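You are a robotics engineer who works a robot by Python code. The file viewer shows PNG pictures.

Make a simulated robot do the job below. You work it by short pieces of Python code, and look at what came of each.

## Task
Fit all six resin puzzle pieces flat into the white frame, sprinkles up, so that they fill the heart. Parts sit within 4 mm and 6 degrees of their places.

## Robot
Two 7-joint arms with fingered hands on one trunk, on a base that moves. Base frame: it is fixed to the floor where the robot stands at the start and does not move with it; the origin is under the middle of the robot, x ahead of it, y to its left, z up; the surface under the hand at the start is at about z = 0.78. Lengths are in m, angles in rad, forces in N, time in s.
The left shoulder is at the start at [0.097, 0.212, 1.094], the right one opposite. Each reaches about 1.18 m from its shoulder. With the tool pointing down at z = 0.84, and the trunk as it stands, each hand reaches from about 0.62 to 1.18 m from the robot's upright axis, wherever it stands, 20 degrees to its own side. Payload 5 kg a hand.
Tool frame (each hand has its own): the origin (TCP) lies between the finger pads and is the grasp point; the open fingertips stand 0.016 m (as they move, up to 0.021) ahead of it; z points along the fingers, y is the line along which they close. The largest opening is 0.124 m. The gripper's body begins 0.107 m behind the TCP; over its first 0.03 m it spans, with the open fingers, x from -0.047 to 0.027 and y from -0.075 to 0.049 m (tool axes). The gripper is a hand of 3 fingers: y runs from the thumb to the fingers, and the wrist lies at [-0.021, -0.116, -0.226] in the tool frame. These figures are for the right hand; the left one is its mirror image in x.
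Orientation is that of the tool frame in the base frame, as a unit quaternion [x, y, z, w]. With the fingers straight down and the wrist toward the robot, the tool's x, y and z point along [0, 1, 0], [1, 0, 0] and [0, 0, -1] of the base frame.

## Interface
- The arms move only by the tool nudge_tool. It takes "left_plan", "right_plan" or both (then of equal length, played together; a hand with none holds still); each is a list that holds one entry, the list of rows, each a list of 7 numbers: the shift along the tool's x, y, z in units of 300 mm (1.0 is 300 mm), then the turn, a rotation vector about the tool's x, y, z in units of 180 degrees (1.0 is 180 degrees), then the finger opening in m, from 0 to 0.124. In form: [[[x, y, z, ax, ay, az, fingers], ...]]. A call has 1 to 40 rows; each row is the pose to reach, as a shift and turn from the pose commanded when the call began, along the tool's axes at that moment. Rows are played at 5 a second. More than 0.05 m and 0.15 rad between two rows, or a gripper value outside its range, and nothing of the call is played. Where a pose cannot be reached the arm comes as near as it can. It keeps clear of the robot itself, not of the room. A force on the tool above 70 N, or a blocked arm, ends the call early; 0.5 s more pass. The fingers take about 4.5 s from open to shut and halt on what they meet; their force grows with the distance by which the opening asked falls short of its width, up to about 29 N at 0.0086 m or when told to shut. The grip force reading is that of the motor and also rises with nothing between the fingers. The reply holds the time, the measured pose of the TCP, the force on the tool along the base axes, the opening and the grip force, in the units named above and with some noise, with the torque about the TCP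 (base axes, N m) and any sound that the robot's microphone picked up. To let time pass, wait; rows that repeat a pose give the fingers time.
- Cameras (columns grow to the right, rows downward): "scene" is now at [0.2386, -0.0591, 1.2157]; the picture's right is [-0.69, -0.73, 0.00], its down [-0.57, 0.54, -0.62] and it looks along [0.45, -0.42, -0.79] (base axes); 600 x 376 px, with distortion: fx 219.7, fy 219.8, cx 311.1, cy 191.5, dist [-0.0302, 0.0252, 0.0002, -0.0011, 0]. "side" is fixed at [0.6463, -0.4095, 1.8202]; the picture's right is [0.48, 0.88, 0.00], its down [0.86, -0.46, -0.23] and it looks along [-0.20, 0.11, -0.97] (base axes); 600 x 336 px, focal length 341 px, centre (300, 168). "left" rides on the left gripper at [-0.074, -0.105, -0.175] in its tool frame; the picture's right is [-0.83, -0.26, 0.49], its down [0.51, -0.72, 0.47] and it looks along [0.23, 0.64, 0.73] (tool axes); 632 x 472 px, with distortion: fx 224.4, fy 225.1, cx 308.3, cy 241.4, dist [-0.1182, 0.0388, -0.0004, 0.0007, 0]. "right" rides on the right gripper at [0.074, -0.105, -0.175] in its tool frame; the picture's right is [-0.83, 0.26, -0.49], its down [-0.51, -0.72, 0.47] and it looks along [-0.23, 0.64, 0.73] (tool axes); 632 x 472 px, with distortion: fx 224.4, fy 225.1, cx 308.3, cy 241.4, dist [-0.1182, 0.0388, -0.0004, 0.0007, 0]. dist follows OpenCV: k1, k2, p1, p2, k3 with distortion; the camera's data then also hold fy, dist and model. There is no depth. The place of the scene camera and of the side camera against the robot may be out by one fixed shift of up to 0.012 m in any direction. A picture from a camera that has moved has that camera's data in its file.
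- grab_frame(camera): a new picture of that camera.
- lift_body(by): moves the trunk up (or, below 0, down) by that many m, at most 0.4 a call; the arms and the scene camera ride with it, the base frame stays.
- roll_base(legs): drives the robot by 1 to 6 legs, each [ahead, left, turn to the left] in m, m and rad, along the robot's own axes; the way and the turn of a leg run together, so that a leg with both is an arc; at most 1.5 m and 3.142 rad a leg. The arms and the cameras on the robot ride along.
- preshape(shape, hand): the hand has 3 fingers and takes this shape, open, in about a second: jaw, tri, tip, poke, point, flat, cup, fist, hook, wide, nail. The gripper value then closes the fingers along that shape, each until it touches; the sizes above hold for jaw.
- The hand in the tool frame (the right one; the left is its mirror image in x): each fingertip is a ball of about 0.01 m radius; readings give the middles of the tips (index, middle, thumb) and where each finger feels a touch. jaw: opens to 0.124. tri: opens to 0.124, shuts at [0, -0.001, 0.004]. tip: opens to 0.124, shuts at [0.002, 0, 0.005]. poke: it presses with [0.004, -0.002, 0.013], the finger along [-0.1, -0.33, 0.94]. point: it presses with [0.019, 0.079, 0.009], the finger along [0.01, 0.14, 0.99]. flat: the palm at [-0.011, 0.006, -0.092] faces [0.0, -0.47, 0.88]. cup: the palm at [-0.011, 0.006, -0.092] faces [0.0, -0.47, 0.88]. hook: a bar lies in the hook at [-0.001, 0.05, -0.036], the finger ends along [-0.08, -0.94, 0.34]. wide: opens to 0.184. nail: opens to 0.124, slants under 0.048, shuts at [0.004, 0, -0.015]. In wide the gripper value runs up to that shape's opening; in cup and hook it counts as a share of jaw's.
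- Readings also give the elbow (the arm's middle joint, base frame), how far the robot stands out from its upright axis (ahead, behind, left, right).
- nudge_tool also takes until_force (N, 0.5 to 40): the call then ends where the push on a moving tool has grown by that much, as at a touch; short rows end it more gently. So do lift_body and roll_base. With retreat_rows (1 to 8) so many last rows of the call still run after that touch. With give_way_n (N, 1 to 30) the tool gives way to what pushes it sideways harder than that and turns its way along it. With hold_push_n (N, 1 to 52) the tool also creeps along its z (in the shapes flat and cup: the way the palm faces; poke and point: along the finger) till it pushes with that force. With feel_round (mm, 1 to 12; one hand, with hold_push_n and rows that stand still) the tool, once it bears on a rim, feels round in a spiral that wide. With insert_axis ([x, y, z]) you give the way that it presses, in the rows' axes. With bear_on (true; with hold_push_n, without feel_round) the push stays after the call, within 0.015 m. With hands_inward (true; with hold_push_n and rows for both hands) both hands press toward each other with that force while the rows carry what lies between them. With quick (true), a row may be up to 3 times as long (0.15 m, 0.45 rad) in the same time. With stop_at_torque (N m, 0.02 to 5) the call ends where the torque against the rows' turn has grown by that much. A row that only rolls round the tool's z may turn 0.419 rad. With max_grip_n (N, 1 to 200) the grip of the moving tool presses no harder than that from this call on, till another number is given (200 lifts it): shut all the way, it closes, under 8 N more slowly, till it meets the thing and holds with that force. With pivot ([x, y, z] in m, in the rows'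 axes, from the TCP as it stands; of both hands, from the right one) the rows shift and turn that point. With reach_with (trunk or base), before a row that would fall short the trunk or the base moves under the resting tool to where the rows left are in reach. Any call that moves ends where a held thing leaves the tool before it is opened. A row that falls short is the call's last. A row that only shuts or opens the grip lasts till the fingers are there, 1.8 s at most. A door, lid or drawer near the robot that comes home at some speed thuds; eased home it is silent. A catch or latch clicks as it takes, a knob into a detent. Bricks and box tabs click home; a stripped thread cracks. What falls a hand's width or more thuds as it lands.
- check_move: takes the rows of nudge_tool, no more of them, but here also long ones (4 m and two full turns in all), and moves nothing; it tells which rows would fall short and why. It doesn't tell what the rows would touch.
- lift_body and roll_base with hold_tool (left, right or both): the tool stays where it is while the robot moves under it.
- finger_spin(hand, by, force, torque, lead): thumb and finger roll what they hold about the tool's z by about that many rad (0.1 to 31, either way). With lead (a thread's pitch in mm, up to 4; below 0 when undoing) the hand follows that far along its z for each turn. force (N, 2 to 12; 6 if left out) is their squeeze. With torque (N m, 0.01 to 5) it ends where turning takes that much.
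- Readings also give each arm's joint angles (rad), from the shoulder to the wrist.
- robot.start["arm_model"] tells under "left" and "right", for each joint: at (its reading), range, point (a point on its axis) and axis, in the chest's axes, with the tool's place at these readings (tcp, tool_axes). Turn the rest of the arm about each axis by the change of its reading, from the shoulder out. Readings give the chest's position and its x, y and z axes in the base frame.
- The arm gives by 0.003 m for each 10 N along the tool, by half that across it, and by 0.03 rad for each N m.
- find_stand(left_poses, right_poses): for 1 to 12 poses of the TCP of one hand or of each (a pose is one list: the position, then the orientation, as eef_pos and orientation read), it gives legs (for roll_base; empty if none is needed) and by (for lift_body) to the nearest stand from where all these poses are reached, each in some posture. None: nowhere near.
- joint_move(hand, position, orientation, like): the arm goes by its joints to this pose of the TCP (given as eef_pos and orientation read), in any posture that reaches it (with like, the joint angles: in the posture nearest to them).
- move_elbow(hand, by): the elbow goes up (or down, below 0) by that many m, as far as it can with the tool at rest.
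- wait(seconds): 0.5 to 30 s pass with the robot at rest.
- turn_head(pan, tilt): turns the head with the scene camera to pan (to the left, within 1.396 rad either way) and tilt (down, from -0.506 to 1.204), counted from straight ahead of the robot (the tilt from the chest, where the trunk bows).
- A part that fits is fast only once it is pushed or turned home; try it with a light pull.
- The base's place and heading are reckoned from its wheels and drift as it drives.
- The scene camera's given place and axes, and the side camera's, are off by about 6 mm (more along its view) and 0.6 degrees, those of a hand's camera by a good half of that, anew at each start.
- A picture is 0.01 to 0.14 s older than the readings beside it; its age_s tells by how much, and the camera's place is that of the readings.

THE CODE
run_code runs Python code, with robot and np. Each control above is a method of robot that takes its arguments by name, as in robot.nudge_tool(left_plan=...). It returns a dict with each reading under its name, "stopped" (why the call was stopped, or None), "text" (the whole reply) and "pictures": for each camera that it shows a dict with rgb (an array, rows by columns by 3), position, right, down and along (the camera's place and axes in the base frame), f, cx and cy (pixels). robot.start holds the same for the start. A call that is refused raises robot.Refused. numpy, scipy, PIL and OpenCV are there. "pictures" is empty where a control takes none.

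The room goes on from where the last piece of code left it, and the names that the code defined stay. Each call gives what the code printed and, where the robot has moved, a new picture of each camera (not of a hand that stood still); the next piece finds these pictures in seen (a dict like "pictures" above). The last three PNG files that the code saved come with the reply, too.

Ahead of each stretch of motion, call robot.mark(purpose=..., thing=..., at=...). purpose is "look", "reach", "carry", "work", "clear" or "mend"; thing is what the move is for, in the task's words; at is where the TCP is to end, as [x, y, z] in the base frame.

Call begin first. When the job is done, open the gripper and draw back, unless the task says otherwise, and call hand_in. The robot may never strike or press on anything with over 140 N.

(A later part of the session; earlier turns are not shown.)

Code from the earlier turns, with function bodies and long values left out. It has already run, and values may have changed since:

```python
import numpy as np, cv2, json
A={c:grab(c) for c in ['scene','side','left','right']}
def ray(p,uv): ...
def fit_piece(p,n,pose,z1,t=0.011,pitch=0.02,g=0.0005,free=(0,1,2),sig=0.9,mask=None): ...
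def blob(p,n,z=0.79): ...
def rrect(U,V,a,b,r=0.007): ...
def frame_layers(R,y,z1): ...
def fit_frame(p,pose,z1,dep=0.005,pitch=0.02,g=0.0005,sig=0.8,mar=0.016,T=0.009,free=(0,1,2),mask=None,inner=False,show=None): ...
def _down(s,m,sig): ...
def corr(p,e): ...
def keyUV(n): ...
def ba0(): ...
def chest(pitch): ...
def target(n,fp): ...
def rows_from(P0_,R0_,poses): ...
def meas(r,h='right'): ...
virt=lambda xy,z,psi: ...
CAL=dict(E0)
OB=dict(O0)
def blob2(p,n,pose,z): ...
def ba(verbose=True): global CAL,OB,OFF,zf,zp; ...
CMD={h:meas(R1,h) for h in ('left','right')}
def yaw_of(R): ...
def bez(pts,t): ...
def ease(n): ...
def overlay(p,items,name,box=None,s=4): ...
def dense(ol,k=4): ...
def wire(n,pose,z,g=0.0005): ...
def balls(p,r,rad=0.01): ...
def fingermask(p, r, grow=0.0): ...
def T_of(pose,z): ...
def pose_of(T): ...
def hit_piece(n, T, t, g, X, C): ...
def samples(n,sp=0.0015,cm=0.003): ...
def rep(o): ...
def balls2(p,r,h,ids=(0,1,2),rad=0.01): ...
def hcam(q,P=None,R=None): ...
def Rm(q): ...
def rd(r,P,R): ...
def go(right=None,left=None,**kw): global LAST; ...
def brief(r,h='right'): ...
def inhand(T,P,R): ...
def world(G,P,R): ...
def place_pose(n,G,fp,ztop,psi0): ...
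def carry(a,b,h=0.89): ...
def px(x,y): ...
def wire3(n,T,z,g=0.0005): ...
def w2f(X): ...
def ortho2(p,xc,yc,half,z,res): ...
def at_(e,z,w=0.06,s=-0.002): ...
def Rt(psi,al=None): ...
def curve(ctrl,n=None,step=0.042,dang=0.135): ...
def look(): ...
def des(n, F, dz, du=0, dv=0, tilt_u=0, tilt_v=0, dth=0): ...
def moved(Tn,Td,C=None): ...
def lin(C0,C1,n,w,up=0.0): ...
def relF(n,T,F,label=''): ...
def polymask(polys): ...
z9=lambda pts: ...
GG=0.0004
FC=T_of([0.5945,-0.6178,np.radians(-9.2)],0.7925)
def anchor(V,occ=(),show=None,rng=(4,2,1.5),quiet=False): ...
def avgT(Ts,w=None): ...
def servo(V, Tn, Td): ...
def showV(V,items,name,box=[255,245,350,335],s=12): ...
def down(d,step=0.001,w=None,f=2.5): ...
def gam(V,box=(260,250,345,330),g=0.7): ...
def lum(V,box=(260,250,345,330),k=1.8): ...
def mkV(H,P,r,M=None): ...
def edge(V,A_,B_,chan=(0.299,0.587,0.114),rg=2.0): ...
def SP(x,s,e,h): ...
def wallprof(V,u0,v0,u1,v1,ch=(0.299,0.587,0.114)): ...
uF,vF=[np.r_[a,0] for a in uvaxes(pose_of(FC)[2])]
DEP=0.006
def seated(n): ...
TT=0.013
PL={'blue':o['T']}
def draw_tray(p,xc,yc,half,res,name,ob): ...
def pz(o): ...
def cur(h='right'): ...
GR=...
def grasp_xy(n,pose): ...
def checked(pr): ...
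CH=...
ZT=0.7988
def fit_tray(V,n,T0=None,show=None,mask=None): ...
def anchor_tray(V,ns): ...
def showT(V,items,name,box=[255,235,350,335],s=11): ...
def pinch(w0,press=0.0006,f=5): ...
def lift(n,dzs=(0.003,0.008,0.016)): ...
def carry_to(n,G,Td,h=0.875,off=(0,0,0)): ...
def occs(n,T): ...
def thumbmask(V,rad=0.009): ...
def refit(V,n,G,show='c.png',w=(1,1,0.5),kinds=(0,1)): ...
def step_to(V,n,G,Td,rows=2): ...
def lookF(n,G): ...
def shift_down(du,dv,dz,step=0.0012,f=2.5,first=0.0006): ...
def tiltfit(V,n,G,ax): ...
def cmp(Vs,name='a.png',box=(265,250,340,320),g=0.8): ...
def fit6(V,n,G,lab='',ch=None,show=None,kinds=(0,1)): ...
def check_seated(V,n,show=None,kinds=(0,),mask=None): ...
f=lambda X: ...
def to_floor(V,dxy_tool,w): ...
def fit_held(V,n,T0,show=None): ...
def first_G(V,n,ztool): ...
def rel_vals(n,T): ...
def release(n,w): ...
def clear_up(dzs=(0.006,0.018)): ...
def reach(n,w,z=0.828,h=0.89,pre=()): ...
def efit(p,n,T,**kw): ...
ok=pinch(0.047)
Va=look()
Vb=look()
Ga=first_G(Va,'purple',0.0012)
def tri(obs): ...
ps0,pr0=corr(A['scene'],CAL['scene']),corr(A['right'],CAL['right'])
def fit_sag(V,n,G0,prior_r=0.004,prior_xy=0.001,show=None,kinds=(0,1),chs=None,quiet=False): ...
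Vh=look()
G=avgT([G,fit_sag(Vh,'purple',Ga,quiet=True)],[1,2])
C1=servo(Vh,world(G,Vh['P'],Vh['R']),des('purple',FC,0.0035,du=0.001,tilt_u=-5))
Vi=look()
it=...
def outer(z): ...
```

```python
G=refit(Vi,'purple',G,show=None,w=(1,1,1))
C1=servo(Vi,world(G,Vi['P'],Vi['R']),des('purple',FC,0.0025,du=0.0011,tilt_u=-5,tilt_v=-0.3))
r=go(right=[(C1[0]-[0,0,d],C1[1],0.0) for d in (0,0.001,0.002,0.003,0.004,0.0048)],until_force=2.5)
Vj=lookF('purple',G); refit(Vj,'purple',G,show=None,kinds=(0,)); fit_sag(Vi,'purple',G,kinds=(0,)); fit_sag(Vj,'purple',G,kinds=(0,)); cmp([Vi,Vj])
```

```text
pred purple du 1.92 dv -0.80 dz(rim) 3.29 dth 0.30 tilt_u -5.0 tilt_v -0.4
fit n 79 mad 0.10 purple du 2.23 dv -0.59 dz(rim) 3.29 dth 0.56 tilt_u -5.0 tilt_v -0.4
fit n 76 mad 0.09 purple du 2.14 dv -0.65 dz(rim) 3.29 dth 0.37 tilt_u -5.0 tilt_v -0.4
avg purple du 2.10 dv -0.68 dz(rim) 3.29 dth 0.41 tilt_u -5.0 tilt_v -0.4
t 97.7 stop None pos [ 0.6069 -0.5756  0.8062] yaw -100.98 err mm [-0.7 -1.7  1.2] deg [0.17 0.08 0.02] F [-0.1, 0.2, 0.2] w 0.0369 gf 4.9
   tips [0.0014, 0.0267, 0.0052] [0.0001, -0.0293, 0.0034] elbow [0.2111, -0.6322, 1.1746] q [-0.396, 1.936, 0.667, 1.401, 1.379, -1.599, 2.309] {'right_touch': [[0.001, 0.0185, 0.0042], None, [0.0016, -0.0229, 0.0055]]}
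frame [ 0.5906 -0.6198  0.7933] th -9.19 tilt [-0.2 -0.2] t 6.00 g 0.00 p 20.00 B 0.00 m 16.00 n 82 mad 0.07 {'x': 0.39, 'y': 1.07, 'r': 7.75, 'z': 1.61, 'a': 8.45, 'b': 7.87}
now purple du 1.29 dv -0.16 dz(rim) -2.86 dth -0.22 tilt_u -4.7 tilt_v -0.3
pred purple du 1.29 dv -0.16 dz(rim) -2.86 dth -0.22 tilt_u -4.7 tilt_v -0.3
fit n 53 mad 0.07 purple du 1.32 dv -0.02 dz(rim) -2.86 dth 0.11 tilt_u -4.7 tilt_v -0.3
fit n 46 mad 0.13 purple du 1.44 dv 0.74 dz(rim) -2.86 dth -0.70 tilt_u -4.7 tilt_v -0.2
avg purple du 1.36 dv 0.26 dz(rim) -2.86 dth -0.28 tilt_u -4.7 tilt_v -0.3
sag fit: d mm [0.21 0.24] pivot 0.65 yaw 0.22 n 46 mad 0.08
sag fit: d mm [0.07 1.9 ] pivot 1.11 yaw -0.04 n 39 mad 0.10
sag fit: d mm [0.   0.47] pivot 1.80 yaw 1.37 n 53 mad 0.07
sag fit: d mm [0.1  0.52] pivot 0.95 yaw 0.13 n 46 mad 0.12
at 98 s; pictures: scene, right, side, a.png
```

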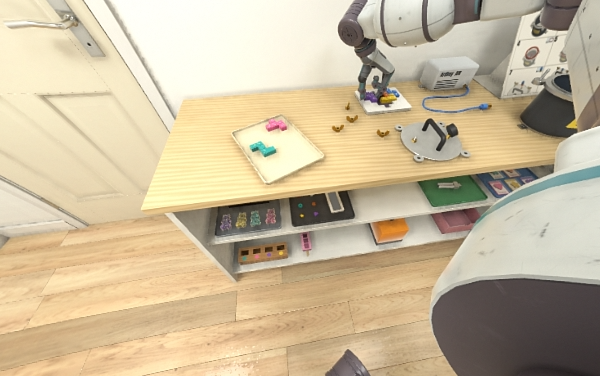

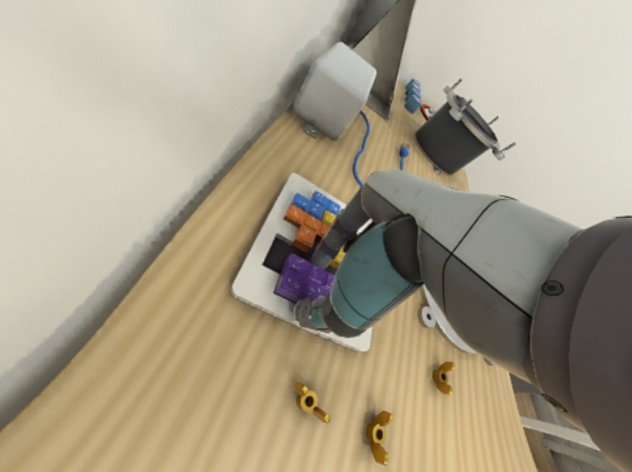

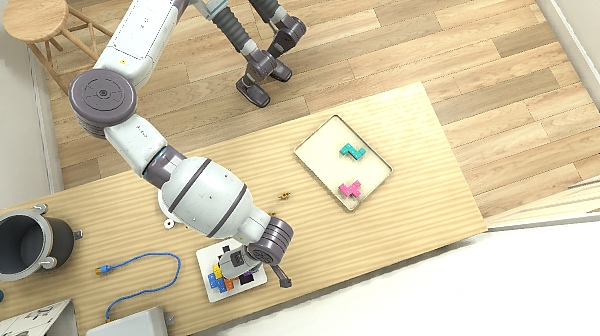

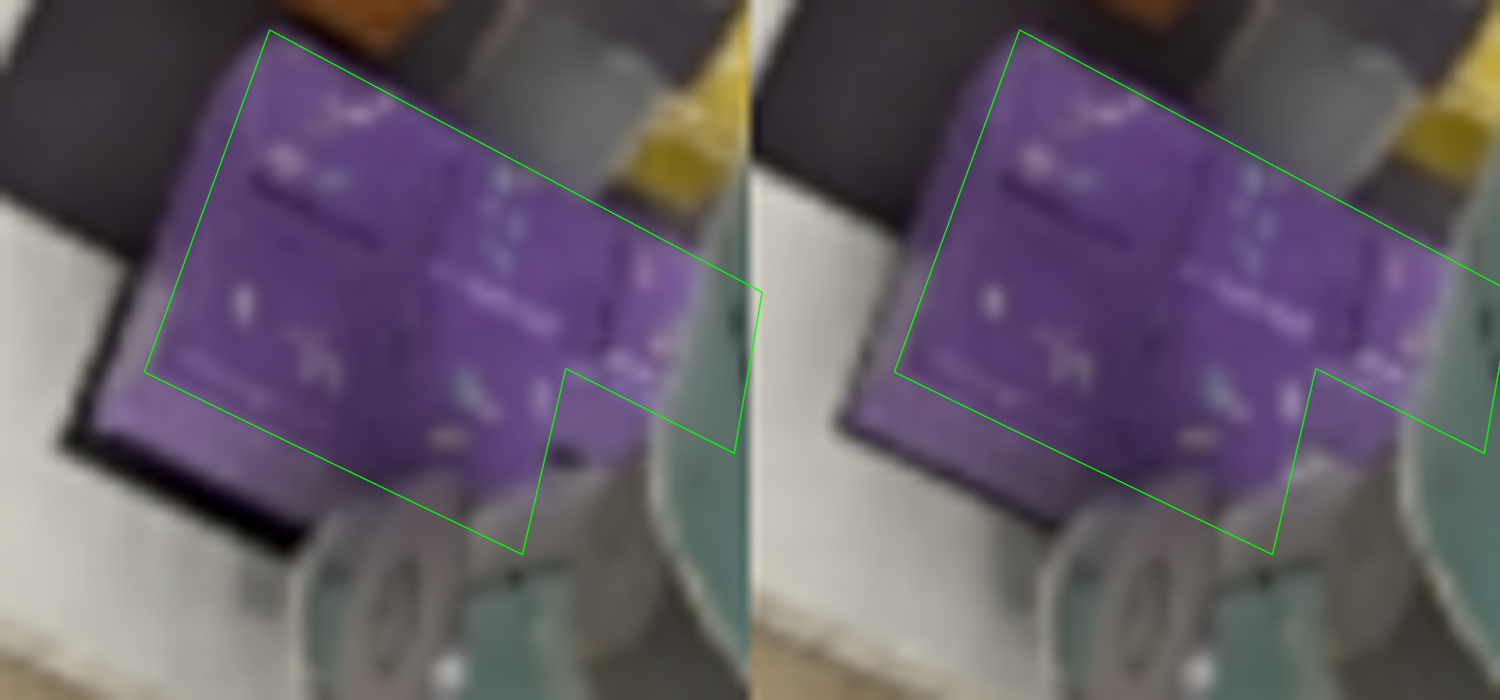

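```python
CMD_=CMD['right']
def release(n,w,up=0.0):
    P1,Rc=CMD['right']; P1=P1+[0,0,up]
    robot.mark(purpose="clear",thing=n+" puzzle piece",at=(P1+[0,0,0.025]).tolist())
    r=go(right=([(P1,Rc,0.0)] if up else [])+[(P1,Rc,w),(P1,Rc,w)])
    V=look(); anchor(V,occs(n,seated(n)),rng=(8,5,2)); V['T']=check_seated(V,n,mask=thumbmask(V)); showV(V,[(k,seated(k)) for k in list(PL)+[n]],'a.png',box=[240,220,350,335],s=10); return V
Vr=release('purple',0.044,up=0.0007)
o=efit(Vr['p'],'purple',seated('purple'),t=TT,g=GG,free='xyr',mask=thumbmask(Vr),gmin=3,chan=CH['purple'],show='b.png'); relF('purple',o['T'],FC)
```

```text
t 99.3 stop None pos [ 0.6068 -0.5756  0.8062] yaw -100.98 err mm [-0.8 -1.7  0.5] deg [0.17 0.08 0.02] F [0.2, 0.2, 0.0] w 0.0439 gf 0.1
   tips [0.0005, 0.0311, 0.005] [0.0, -0.0317, 0.0034] elbow [0.2111, -0.6322, 1.1746] q [-0.396, 1.936, 0.667, 1.403, 1.379, -1.599, 2.309] {'left_mean force': [0.0, 0.1, -0.12], 'right_mean force': [0.21, -0.08, -0.25]}
frame [ 0.5907 -0.6199  0.7939] th -9.20 tilt [-0.2 -0.2] t 6.00 g 0.00 p 20.00 B 0.00 m 16.00 n 80 mad 0.08 {'x': 0.39, 'y': 1.11, 'r': 7.74, 'z': 1.65, 'a': 8.59, 'b': 7.91}
seated? n 52 mad 0.09 purple du 0.93 dv 0.11 dz(rim) -6.00 dth -0.34 tilt_u -0.0 tilt_v -0.0
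 purple du 1.19 dv 0.19 dz(rim) -6.00 dth -0.33 tilt_u -0.0 tilt_v -0.0
at 99 s; pictures: scene, right, side, a.png, b.png
```

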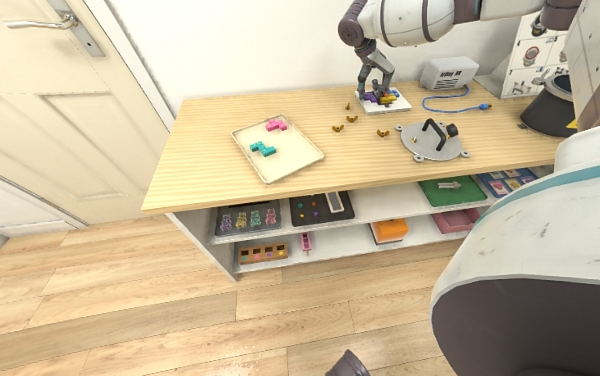

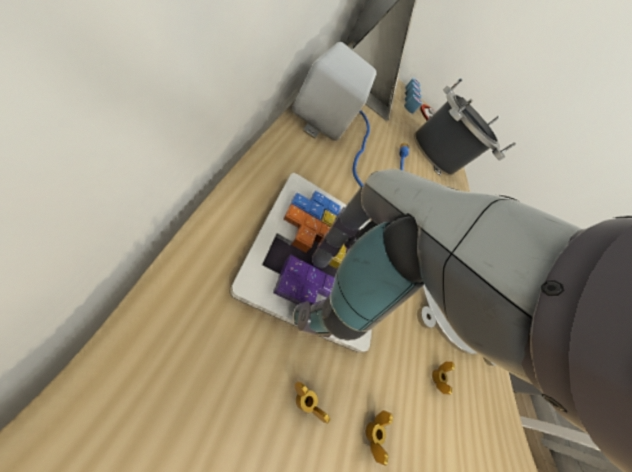

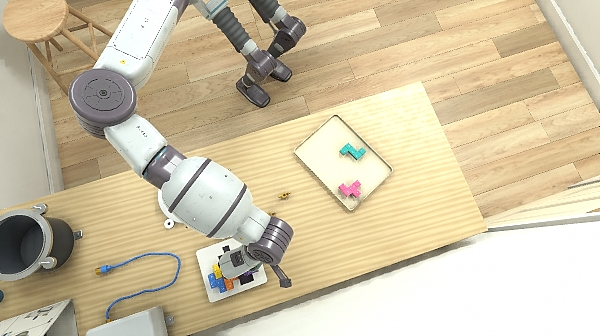

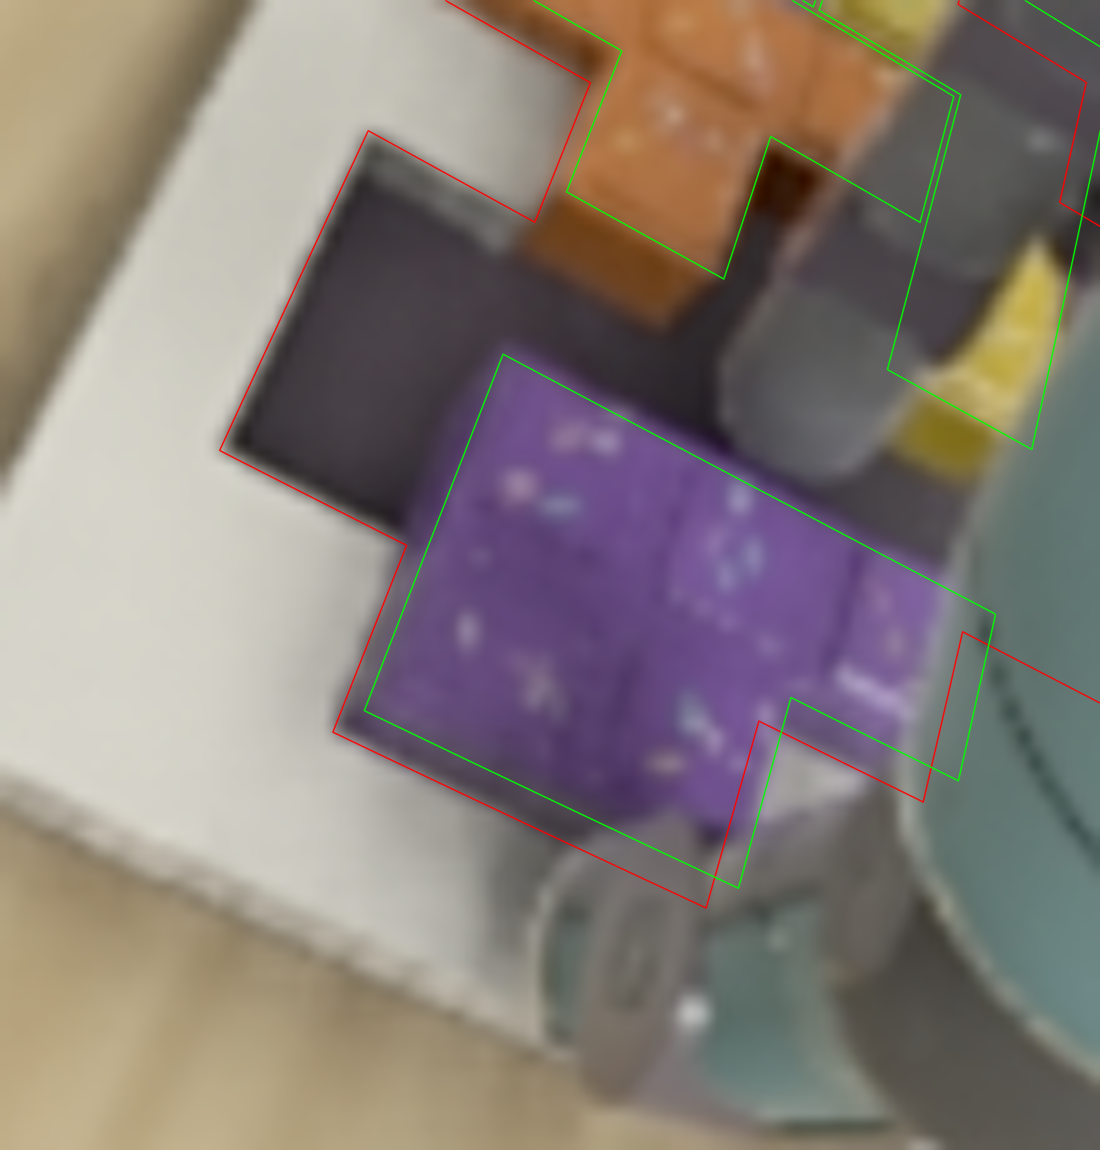

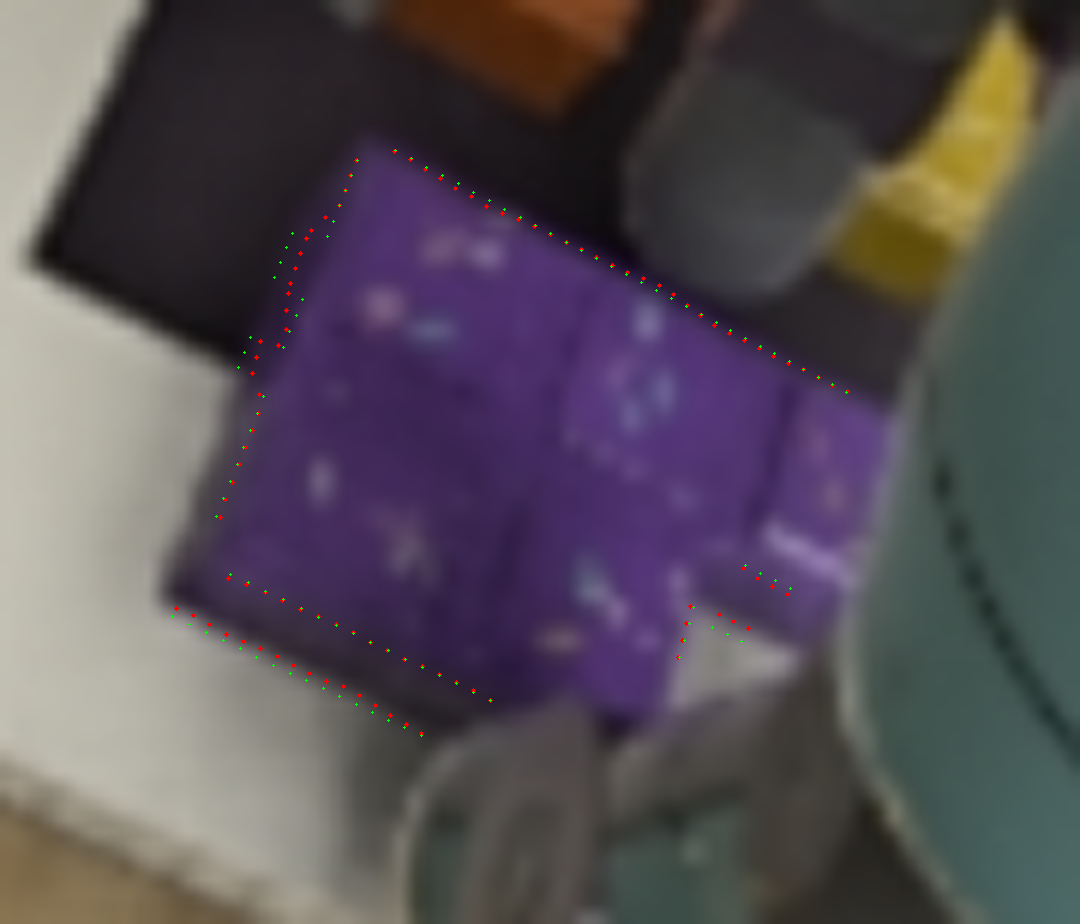

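```python
P,Rc=CMD['right']; P1=P+[0,0,0.0005]
robot.mark(purpose="work",thing="purple puzzle piece",at=(P1-0.0077*uF).tolist())
r=go(right=[(P1-d*uF,Rc,0.044) for d in (0.002,0.0045,0.006,0.007,0.0077)],until_force=3.5)
V=look(); anchor(V,occs('purple',seated('purple')),rng=(8,5,2)); V['T']=check_seated(V,'purple',mask=thumbmask(V)); showV(V,[(k,seated(k)) for k in list(PL)+['purple']],'a.png',box=[240,215,350,330],s=10); Vr=V
o=efit(V['p'],'orange',seated('orange'),t=TT,g=GG,free='xyr',mask=V['M'],gmin=4,kinds=(0,)); relF('orange',o['T'],FC)
```

```text
t 100.8 stop None pos [ 0.6081 -0.5675  0.8073] yaw -100.98 err mm [-0.7 -1.2  1.1] deg [0.17 0.08 0.02] F [-0.8, -1.1, 0.5] w 0.0447 gf 0.1
   tips [-0.0002, 0.0322, 0.0048] [-0.0001, -0.0333, 0.0027] elbow [0.2108, -0.6276, 1.1763] q [-0.4, 1.948, 0.668, 1.403, 1.386, -1.6, 2.318] {'right_touch': [[-0.0002, 0.0235, 0.0051], None, None]}
frame [ 0.5903 -0.6202  0.792 ] th -8.91 tilt [-0.5  0.1] t 6.00 g 0.00 p 20.00 B 0.00 m 16.00 n 82 mad 0.09 {'x': 0.43, 'y': 1.2, 'r': 8.48, 'z': 1.68, 'a': 8.44, 'b': 8.9}
seated? n 43 mad 0.11 purple du -0.84 dv 0.41 dz(rim) -6.00 dth 0.00 tilt_u -0.0 tilt_v -0.0
 orange du -0.44 dv 0.40 dz(rim) -6.00 dth 0.10 tilt_u -0.0 tilt_v -0.0
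at 101 s; pictures: scene, right, side, a.png
```

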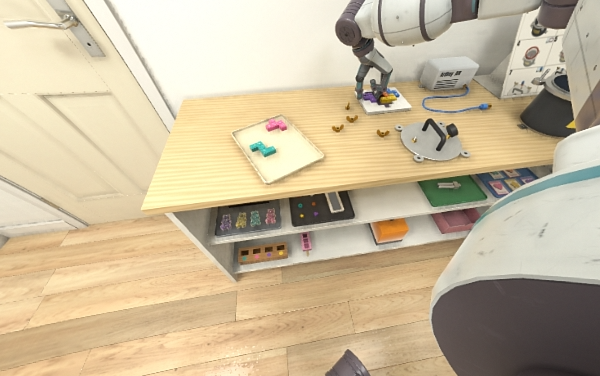

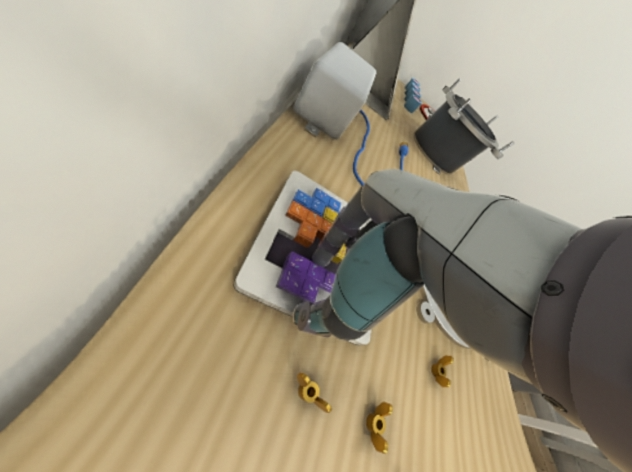

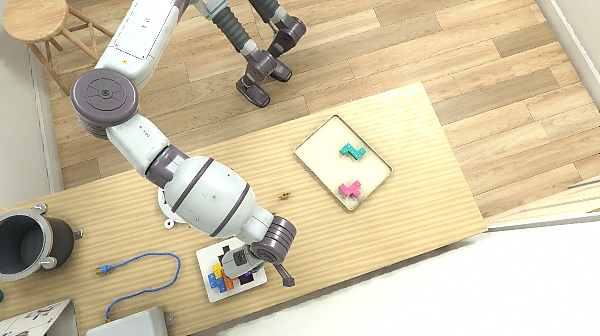

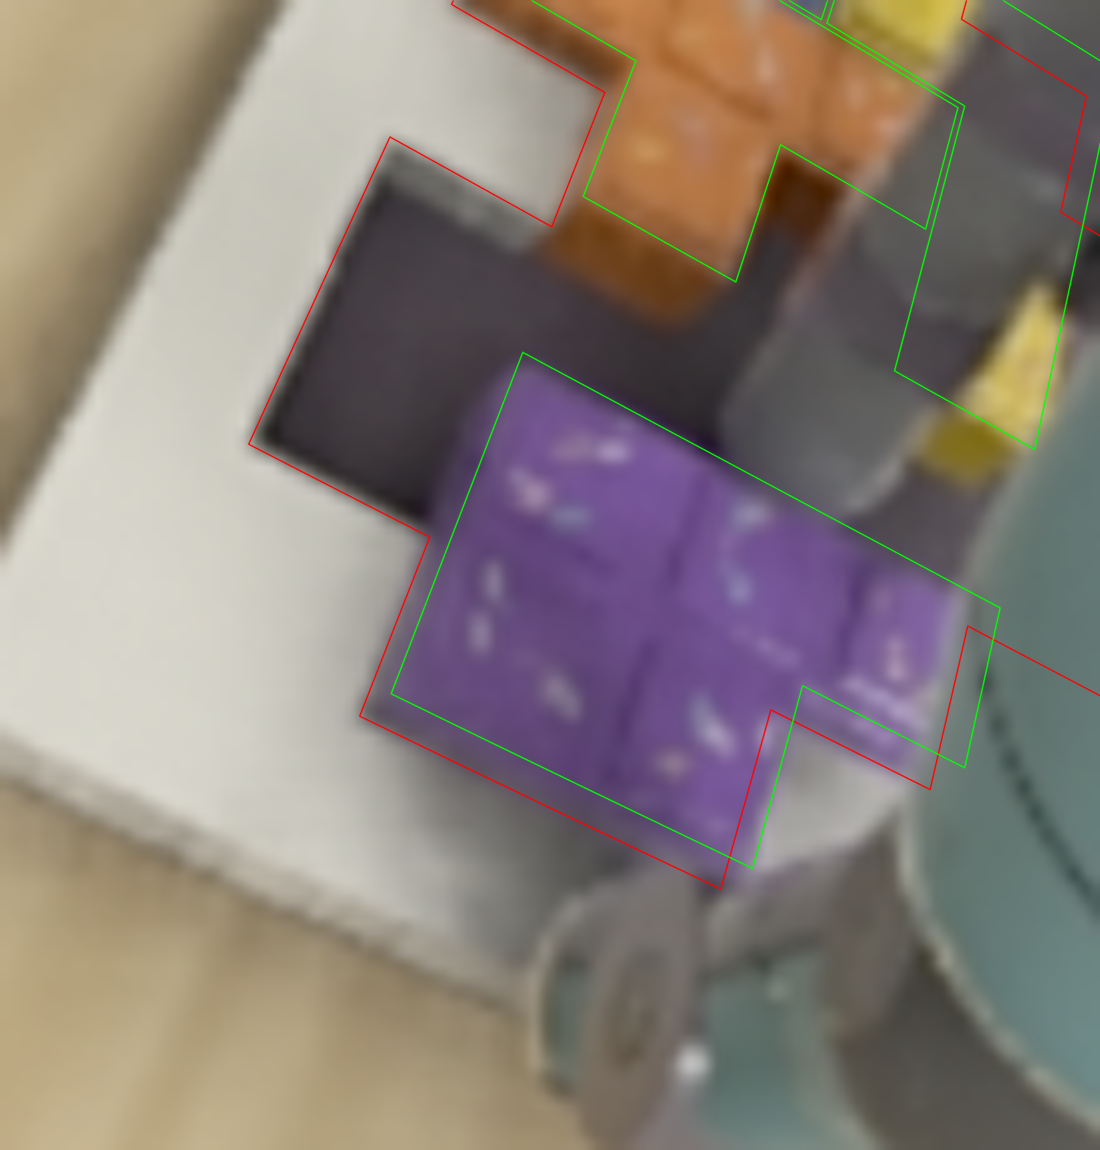

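```python
PL['purple']=des('purple',FC,-DEP,du=-0.0006,dv=0.0002); CURN='teal'
GR['teal']=((-0.0013,0),0,0.0592)
P,Rc=CMD['right']
pre=[(P+0.0025*uF+[0,0,0.002],Rc,0.044),(P+0.004*uF+[0,0,0.009],Rc,0.044),(P+0.004*uF+[0,0,0.022],Rc,0.044)]
r=reach('teal',0.067,pre=pre)
V=look(); o=fit_tray(V,'teal',show='a.png'); Vt0=V
```

```text
t 105.5 stop None pos [ 0.4684 -0.1301  0.8275] yaw 13.81 err mm [-2.1  0.7 -0.5] deg [-0.12  0.01  0.05] F [0.9, 0.3, 0.3] w 0.0658 gf 0.0
   tips [-0.0003, 0.0427, 0.0048] [-0.0001, -0.0433, 0.0024] elbow [0.2455, -0.5734, 1.2228] q [-0.354, 2.105, 0.738, 2.155, 0.925, -0.988, 1.501] {}
teal [ 0.4706 -0.1357  0.7988] th 14.42 tilt [0. 0.] t 13.00 g 0.40 p 20.00 B 0.00 m 16.00 n 124 mad 0.13 {'x': 0.13, 'y': 0.08, 'r': 4.42}
teal [ 0.4707 -0.1358  0.7988] th 13.80 tilt [0. 0.] t 13.00 g 0.40 p 20.00 B 0.00 m 16.00 n 91 mad 0.07 {'x': 0.14, 'y': 0.13, 'r': 5.99}
at 106 s; pictures: scene, right, side, a.png
```

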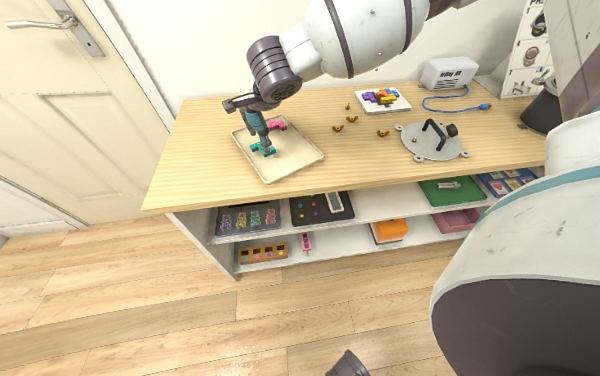

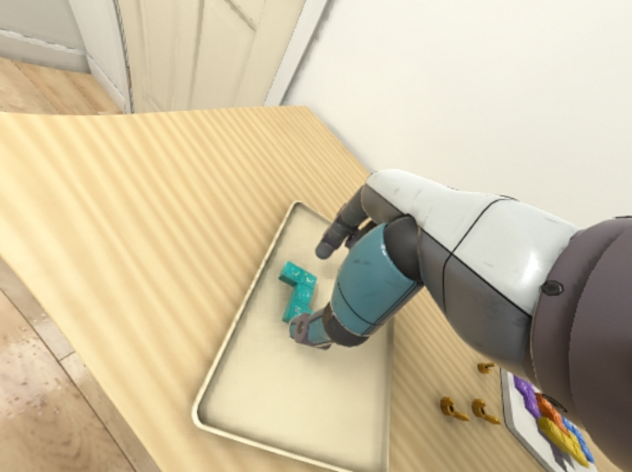

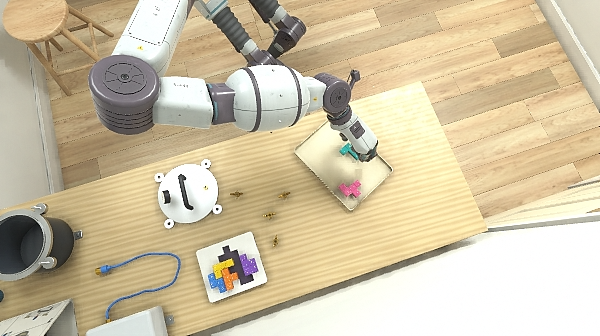

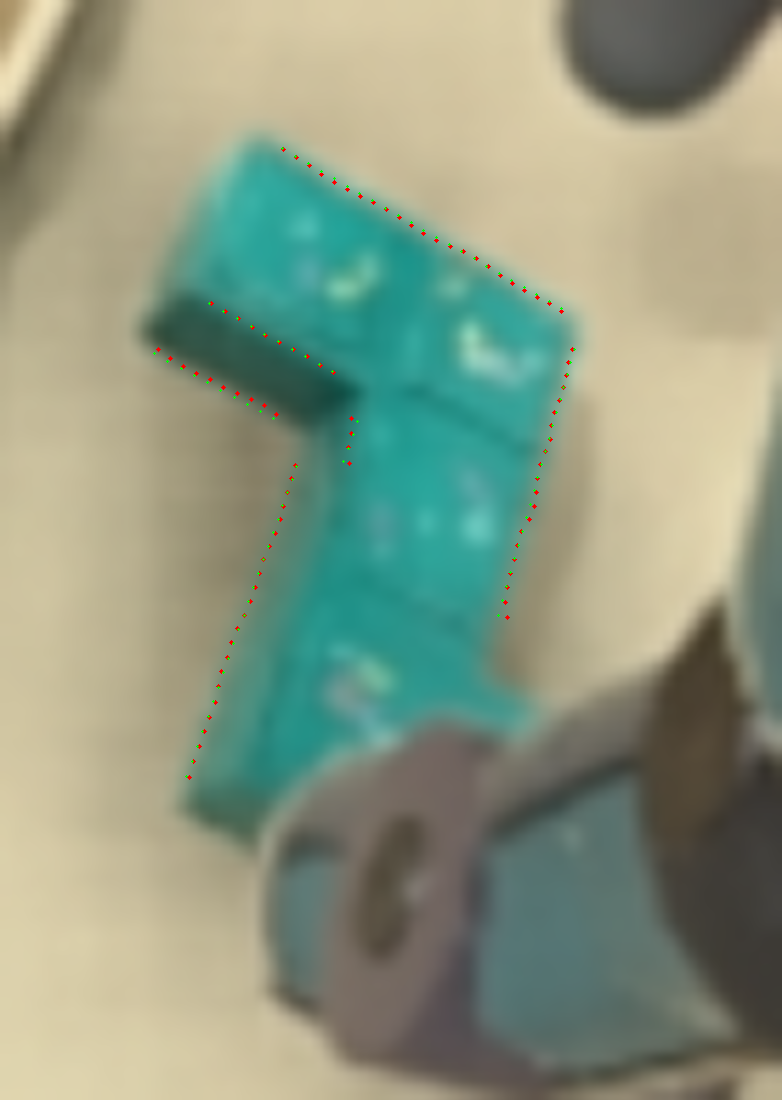

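```python
xy,psi=grasp_xy('teal',[*o['T'][0][:2],OB['teal'][2]]); Rc=Rt(psi); xy=xy-[0.0003,0.001]
r=go(right=[(np.r_[xy,z],Rc,0.067) for z in (0.820,0.810,0.805)])
V=look(); o=fit_tray(V,'teal',T_of([*o['T'][0][:2],OB['teal'][2]],ZT)); Vt1=V
xy2,_=grasp_xy('teal',[*o['T'][0][:2],OB['teal'][2]]); e=V['R'].T@(np.r_[xy2,V['P'][2]]-V['P']); print('grasp centre in tool',e*1e3)
if np.linalg.norm(e)<0.003:
    r=to_floor(V,e[:2],0.067)
    Vt2=look(); g=first_G(Vt2,'teal',0.0016)
```

```text
t 106.4 stop None pos [ 0.468  -0.1355  0.8059] yaw 13.65 err mm [-2.1  0.   0.9] deg [ 0.13 -0.05 -0.11] F [-0.3, 0.6, 0.3] w 0.0658 gf 0.0
   tips [-0.0003, 0.0427, 0.0048] [-0.0001, -0.0433, 0.0024] elbow [0.2457, -0.574, 1.2138] q [-0.389, 2.098, 0.724, 2.152, 0.871, -0.97, 1.531] {}
teal [ 0.4703 -0.1355  0.7988] th 14.46 tilt [0. 0.] t 13.00 g 0.40 p 20.00 B 0.00 m 16.00 n 118 mad 0.14 {'x': 0.15, 'y': 0.08, 'r': 4.49}
teal [ 0.4705 -0.1357  0.7988] th 13.99 tilt [0. 0.] t 13.00 g 0.40 p 20.00 B 0.00 m 16.00 n 89 mad 0.10 {'x': 0.17, 'y': 0.12, 'r': 6.54}
grasp centre in tool [1.06979503 0.34711914 0.00585708]
t 109.0 stop stopped in row 10 (right hand): the force on the tool changed by as much as was asked; the commanded pose now lies on the row's line, as far along as the tool got pos [ 0.4679 -0.1335  0.8008] yaw 13.65 err mm [-2.3  0.9  0. ] deg [ 0.13 -0.05 -0.11] F [-0.4, 0.1, 0.3] w 0.0667 gf 0.1
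   tips [-0.0003, 0.0427, 0.0048] [-0.0001, -0.0433, 0.0024] elbow [0.2488, -0.5685, 1.214] q [-0.4, 2.105, 0.723, 2.149, 0.862, -0.965, 1.541] {'right_touch': [None, None, [0.0052, -0.0507, 0.0153]]}
teal in hand [-1.43 -0.56  1.59] yaw rel 0.47 n 140 mad 0.11
teal in hand [-1.6  -0.48  1.59] yaw rel -0.04 n 100 mad 0.10
at 109 s; pictures: scene, right, side
```

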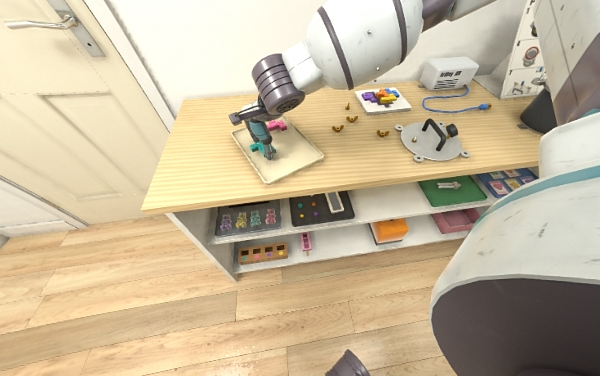

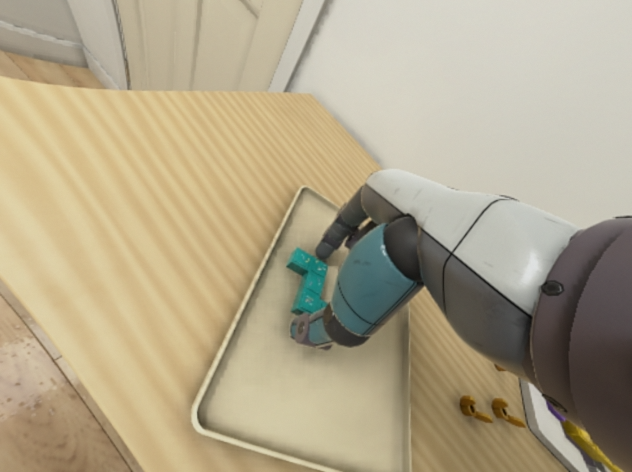

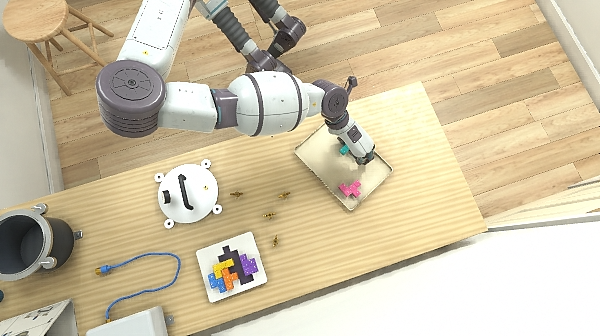

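```python
ok=pinch(0.067)
Va=look()
if ok: lift('teal')
Vb=look()
Ga=first_G(Va,'teal',0.0011); G=fit_held(Vb,'teal',world(Ga,Vb['P'],Vb['R']),show='b.png'); cmp([Va,Vb],g=1,box=(275,240,345,325))
for V in (Vt2,Va,Vb):
    o=efit(V['p'],'teal',world(G,V['P'],V['R']),t=TT,g=GG,free='xyrzg',mask=thumbmask(V),gmin=4,rng=(2,1.5,1.2),prior={'z':0.003}); rep(o); print(inhand(o['T'],V['P'],V['R'])[0])
```

```text
t 110.7 stop None pos [ 0.4689 -0.1344  0.8004] yaw 13.72 err mm [-1.3 -0.   0.2] deg [ 0.11  0.12 -0.04] F [-0.1, 0.1, 2.6] w 0.0547 gf 5.1
   tips [0.0004, 0.0349, 0.0048] [0.0001, -0.0411, 0.0033] elbow [0.2496, -0.5749, 1.2125] q [-0.4, 2.103, 0.723, 2.149, 0.864, -0.965, 1.538] {'left_mean force': [0.1, 0.15, -0.34], 'right_mean force': [-0.82, 0.13, 2.47], 'right_touch': [[0.0, 0.0277, 0.0053], None, [0.0021, -0.0372, 0.0087]]}
t 111.8 stop None pos [ 0.4686 -0.135   0.8173] yaw 13.65 err mm [-1.6 -0.6  1.1] deg [ 0.2   0.04 -0.11] F [0.5, -0.3, -1.1] w 0.0547 gf 4.8
   tips [0.0004, 0.0349, 0.0048] [0.0001, -0.0411, 0.0033] elbow [0.2455, -0.5735, 1.2187] q [-0.368, 2.098, 0.724, 2.155, 0.895, -0.976, 1.517] {'right_touch': [[-0.0005, 0.0271, 0.0049], None, [0.0005, -0.0323, 0.0028]]}
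teal in hand [-0.45 -0.94  1.08] yaw rel 0.66 n 134 mad 0.13
teal in hand [-0.56 -0.75  1.09] yaw rel 0.28 n 105 mad 0.13
teal in hand [-0.62 -0.87  1.09] yaw rel 0.61 n 133 mad 0.21
teal in hand [-0.46 -0.82  1.09] yaw rel 0.33 n 86 mad 0.10
teal [ 0.4703 -0.1361  0.7988] th 13.41 tilt [-0.2  0.1] t 13.00 g 0.47 p 20.00 B 0.00 m 16.00 n 100 mad 0.09 {'x': 0.7, 'y': 0.25, 'r': 5.95, 'z': 0.93, 'g': 0.1}
[-0.00171697 -0.0002758   0.00198506]
teal [ 0.4707 -0.1355  0.7976] th 13.68 tilt [-0. -0.] t 13.00 g 0.35 p 20.00 B 0.00 m 16.00 n 105 mad 0.11 {'x': 0.88, 'y': 0.3, 'r': 6.72, 'z': 1.16, 'g': 0.12}
[-0.00118325  0.00022775  0.00264831]
teal [ 0.4701 -0.1352  0.8144] th 13.97 tilt [-0.1  0.1] t 13.00 g 0.49 p 20.00 B 0.00 m 16.00 n 87 mad 0.08 {'x': 0.92, 'y': 0.29, 'r': 8.98, 'z': 1.28, 'g': 0.16}
[-0.00081215 -0.00029493  0.00182585]
at 112 s; pictures: scene, right, side, b.png, a.png
```

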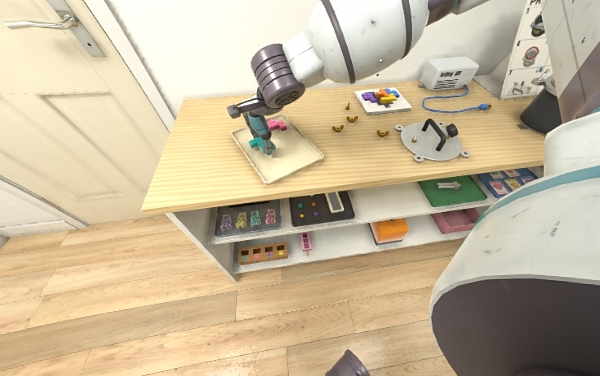

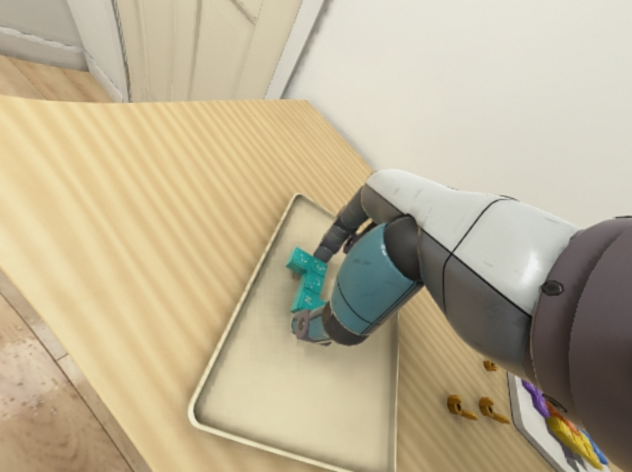

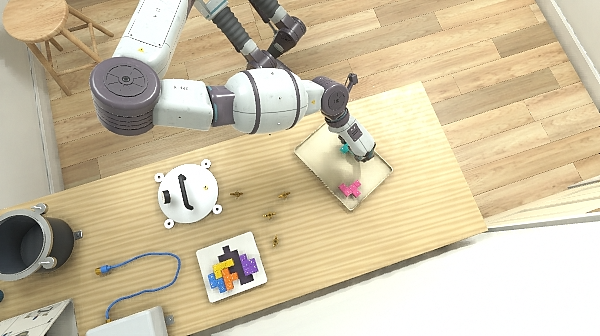

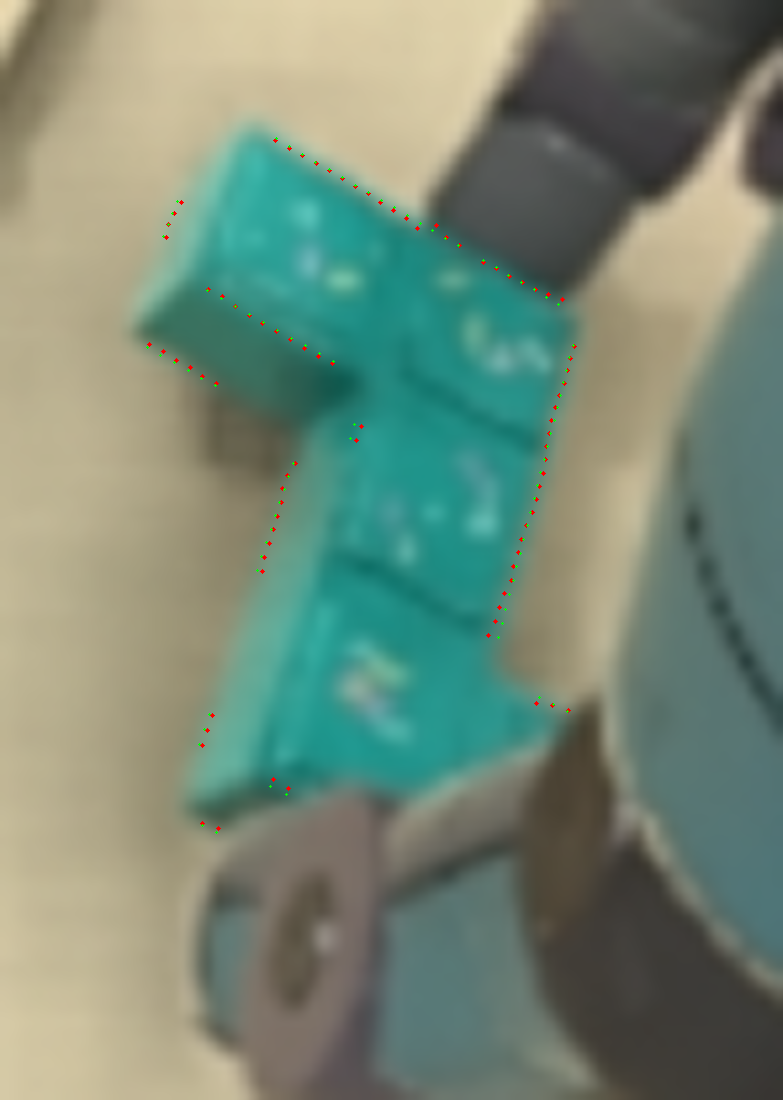

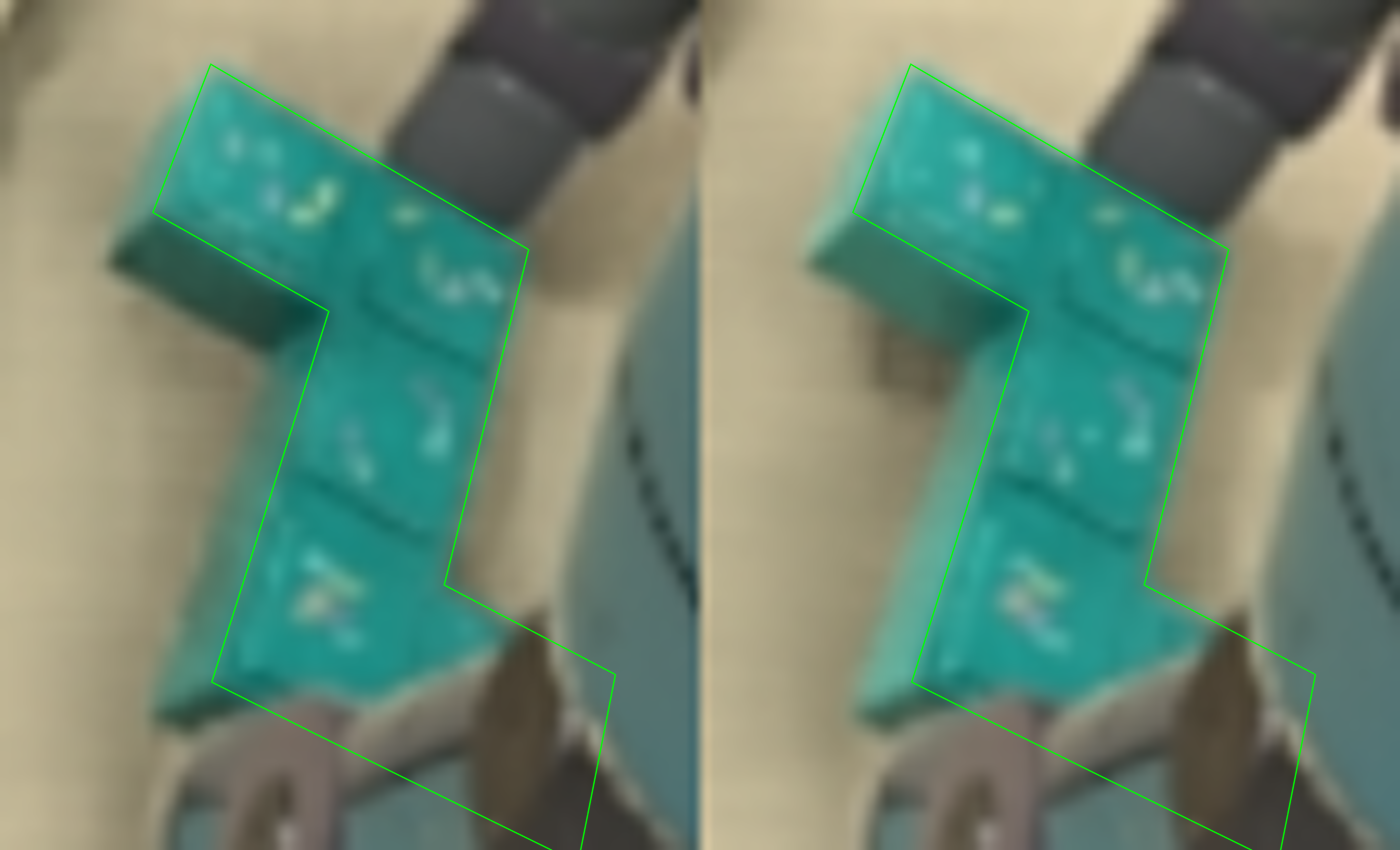

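```python
Ga=first_G(Va,'teal',0.0014); G=avgT([Ga,fit_held(Vb,'teal',world(Ga,Vb['P'],Vb['R']))])
r=carry_to('teal',G,des('teal',FC,0.015,dv=-0.0001,tilt_v=1.2),off=(0.0003,0.004,0))
Vh=look(); anchor(Vh,occs('teal',world(G,Vh['P'],Vh['R'])),show='b.png',rng=(8,5,2)); G2=refit(Vh,'teal',G,w=(1,1,2)); TB=(275,240,345,325); cmp([Vb,Vh],box=TB)
```

```text
teal in hand [-0.58 -0.73  1.39] yaw rel 0.60 n 134 mad 0.12
teal in hand [-0.67 -0.56  1.39] yaw rel 0.22 n 105 mad 0.12
teal in hand [-0.74 -0.66  1.39] yaw rel 0.55 n 133 mad 0.18
teal in hand [-0.59 -0.6   1.39] yaw rel 0.31 n 86 mad 0.10
to [ 0.6273 -0.6063  0.8219 -9.6202  0.     -2.0915]
t 115.4 stop None pos [ 0.6272 -0.6073  0.8208] yaw -9.33 err mm [-0.1 -1.  -1.1] deg [ 0.01 -0.02  0.29] F [0.8, 0.4, -0.5] w 0.0544 gf 5.0
   tips [0.0004, 0.0349, 0.0048] [0.0, -0.0397, 0.0038] elbow [0.075, -0.7306, 1.0695] q [-0.019, 1.499, 0.581, 1.567, 1.112, -0.939, 0.668] {'right_touch': [[0.0, 0.0276, 0.0046], None, [-0.0009, -0.0312, 0.0034]]}
frame [ 0.5935 -0.6212  0.7941] th -9.18 tilt [-0.  -0.3] t 6.00 g 0.00 p 20.00 B 0.00 m 16.00 n 145 mad 0.10 {'x': 0.09, 'y': 0.17, 'r': 2.36, 'z': 0.27, 'a': 2.77, 'b': 4.18}
pred teal du 0.48 dv 0.74 dz(rim) 13.28 dth 0.18 tilt_u 0.5 tilt_v 1.3
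fit n 125 mad 0.10 teal du -0.00 dv 0.89 dz(rim) 13.28 dth -0.62 tilt_u 0.5 tilt_v 1.3
fit n 115 mad 0.09 teal du 0.11 dv 0.93 dz(rim) 13.28 dth -0.41 tilt_u 0.5 tilt_v 1.3
avg teal du 0.26 dv 0.83 dz(rim) 13.28 dth -0.17 tilt_u 0.5 tilt_v 1.3
at 115 s; pictures: scene, right, side, b.png, c.png, a.png
```

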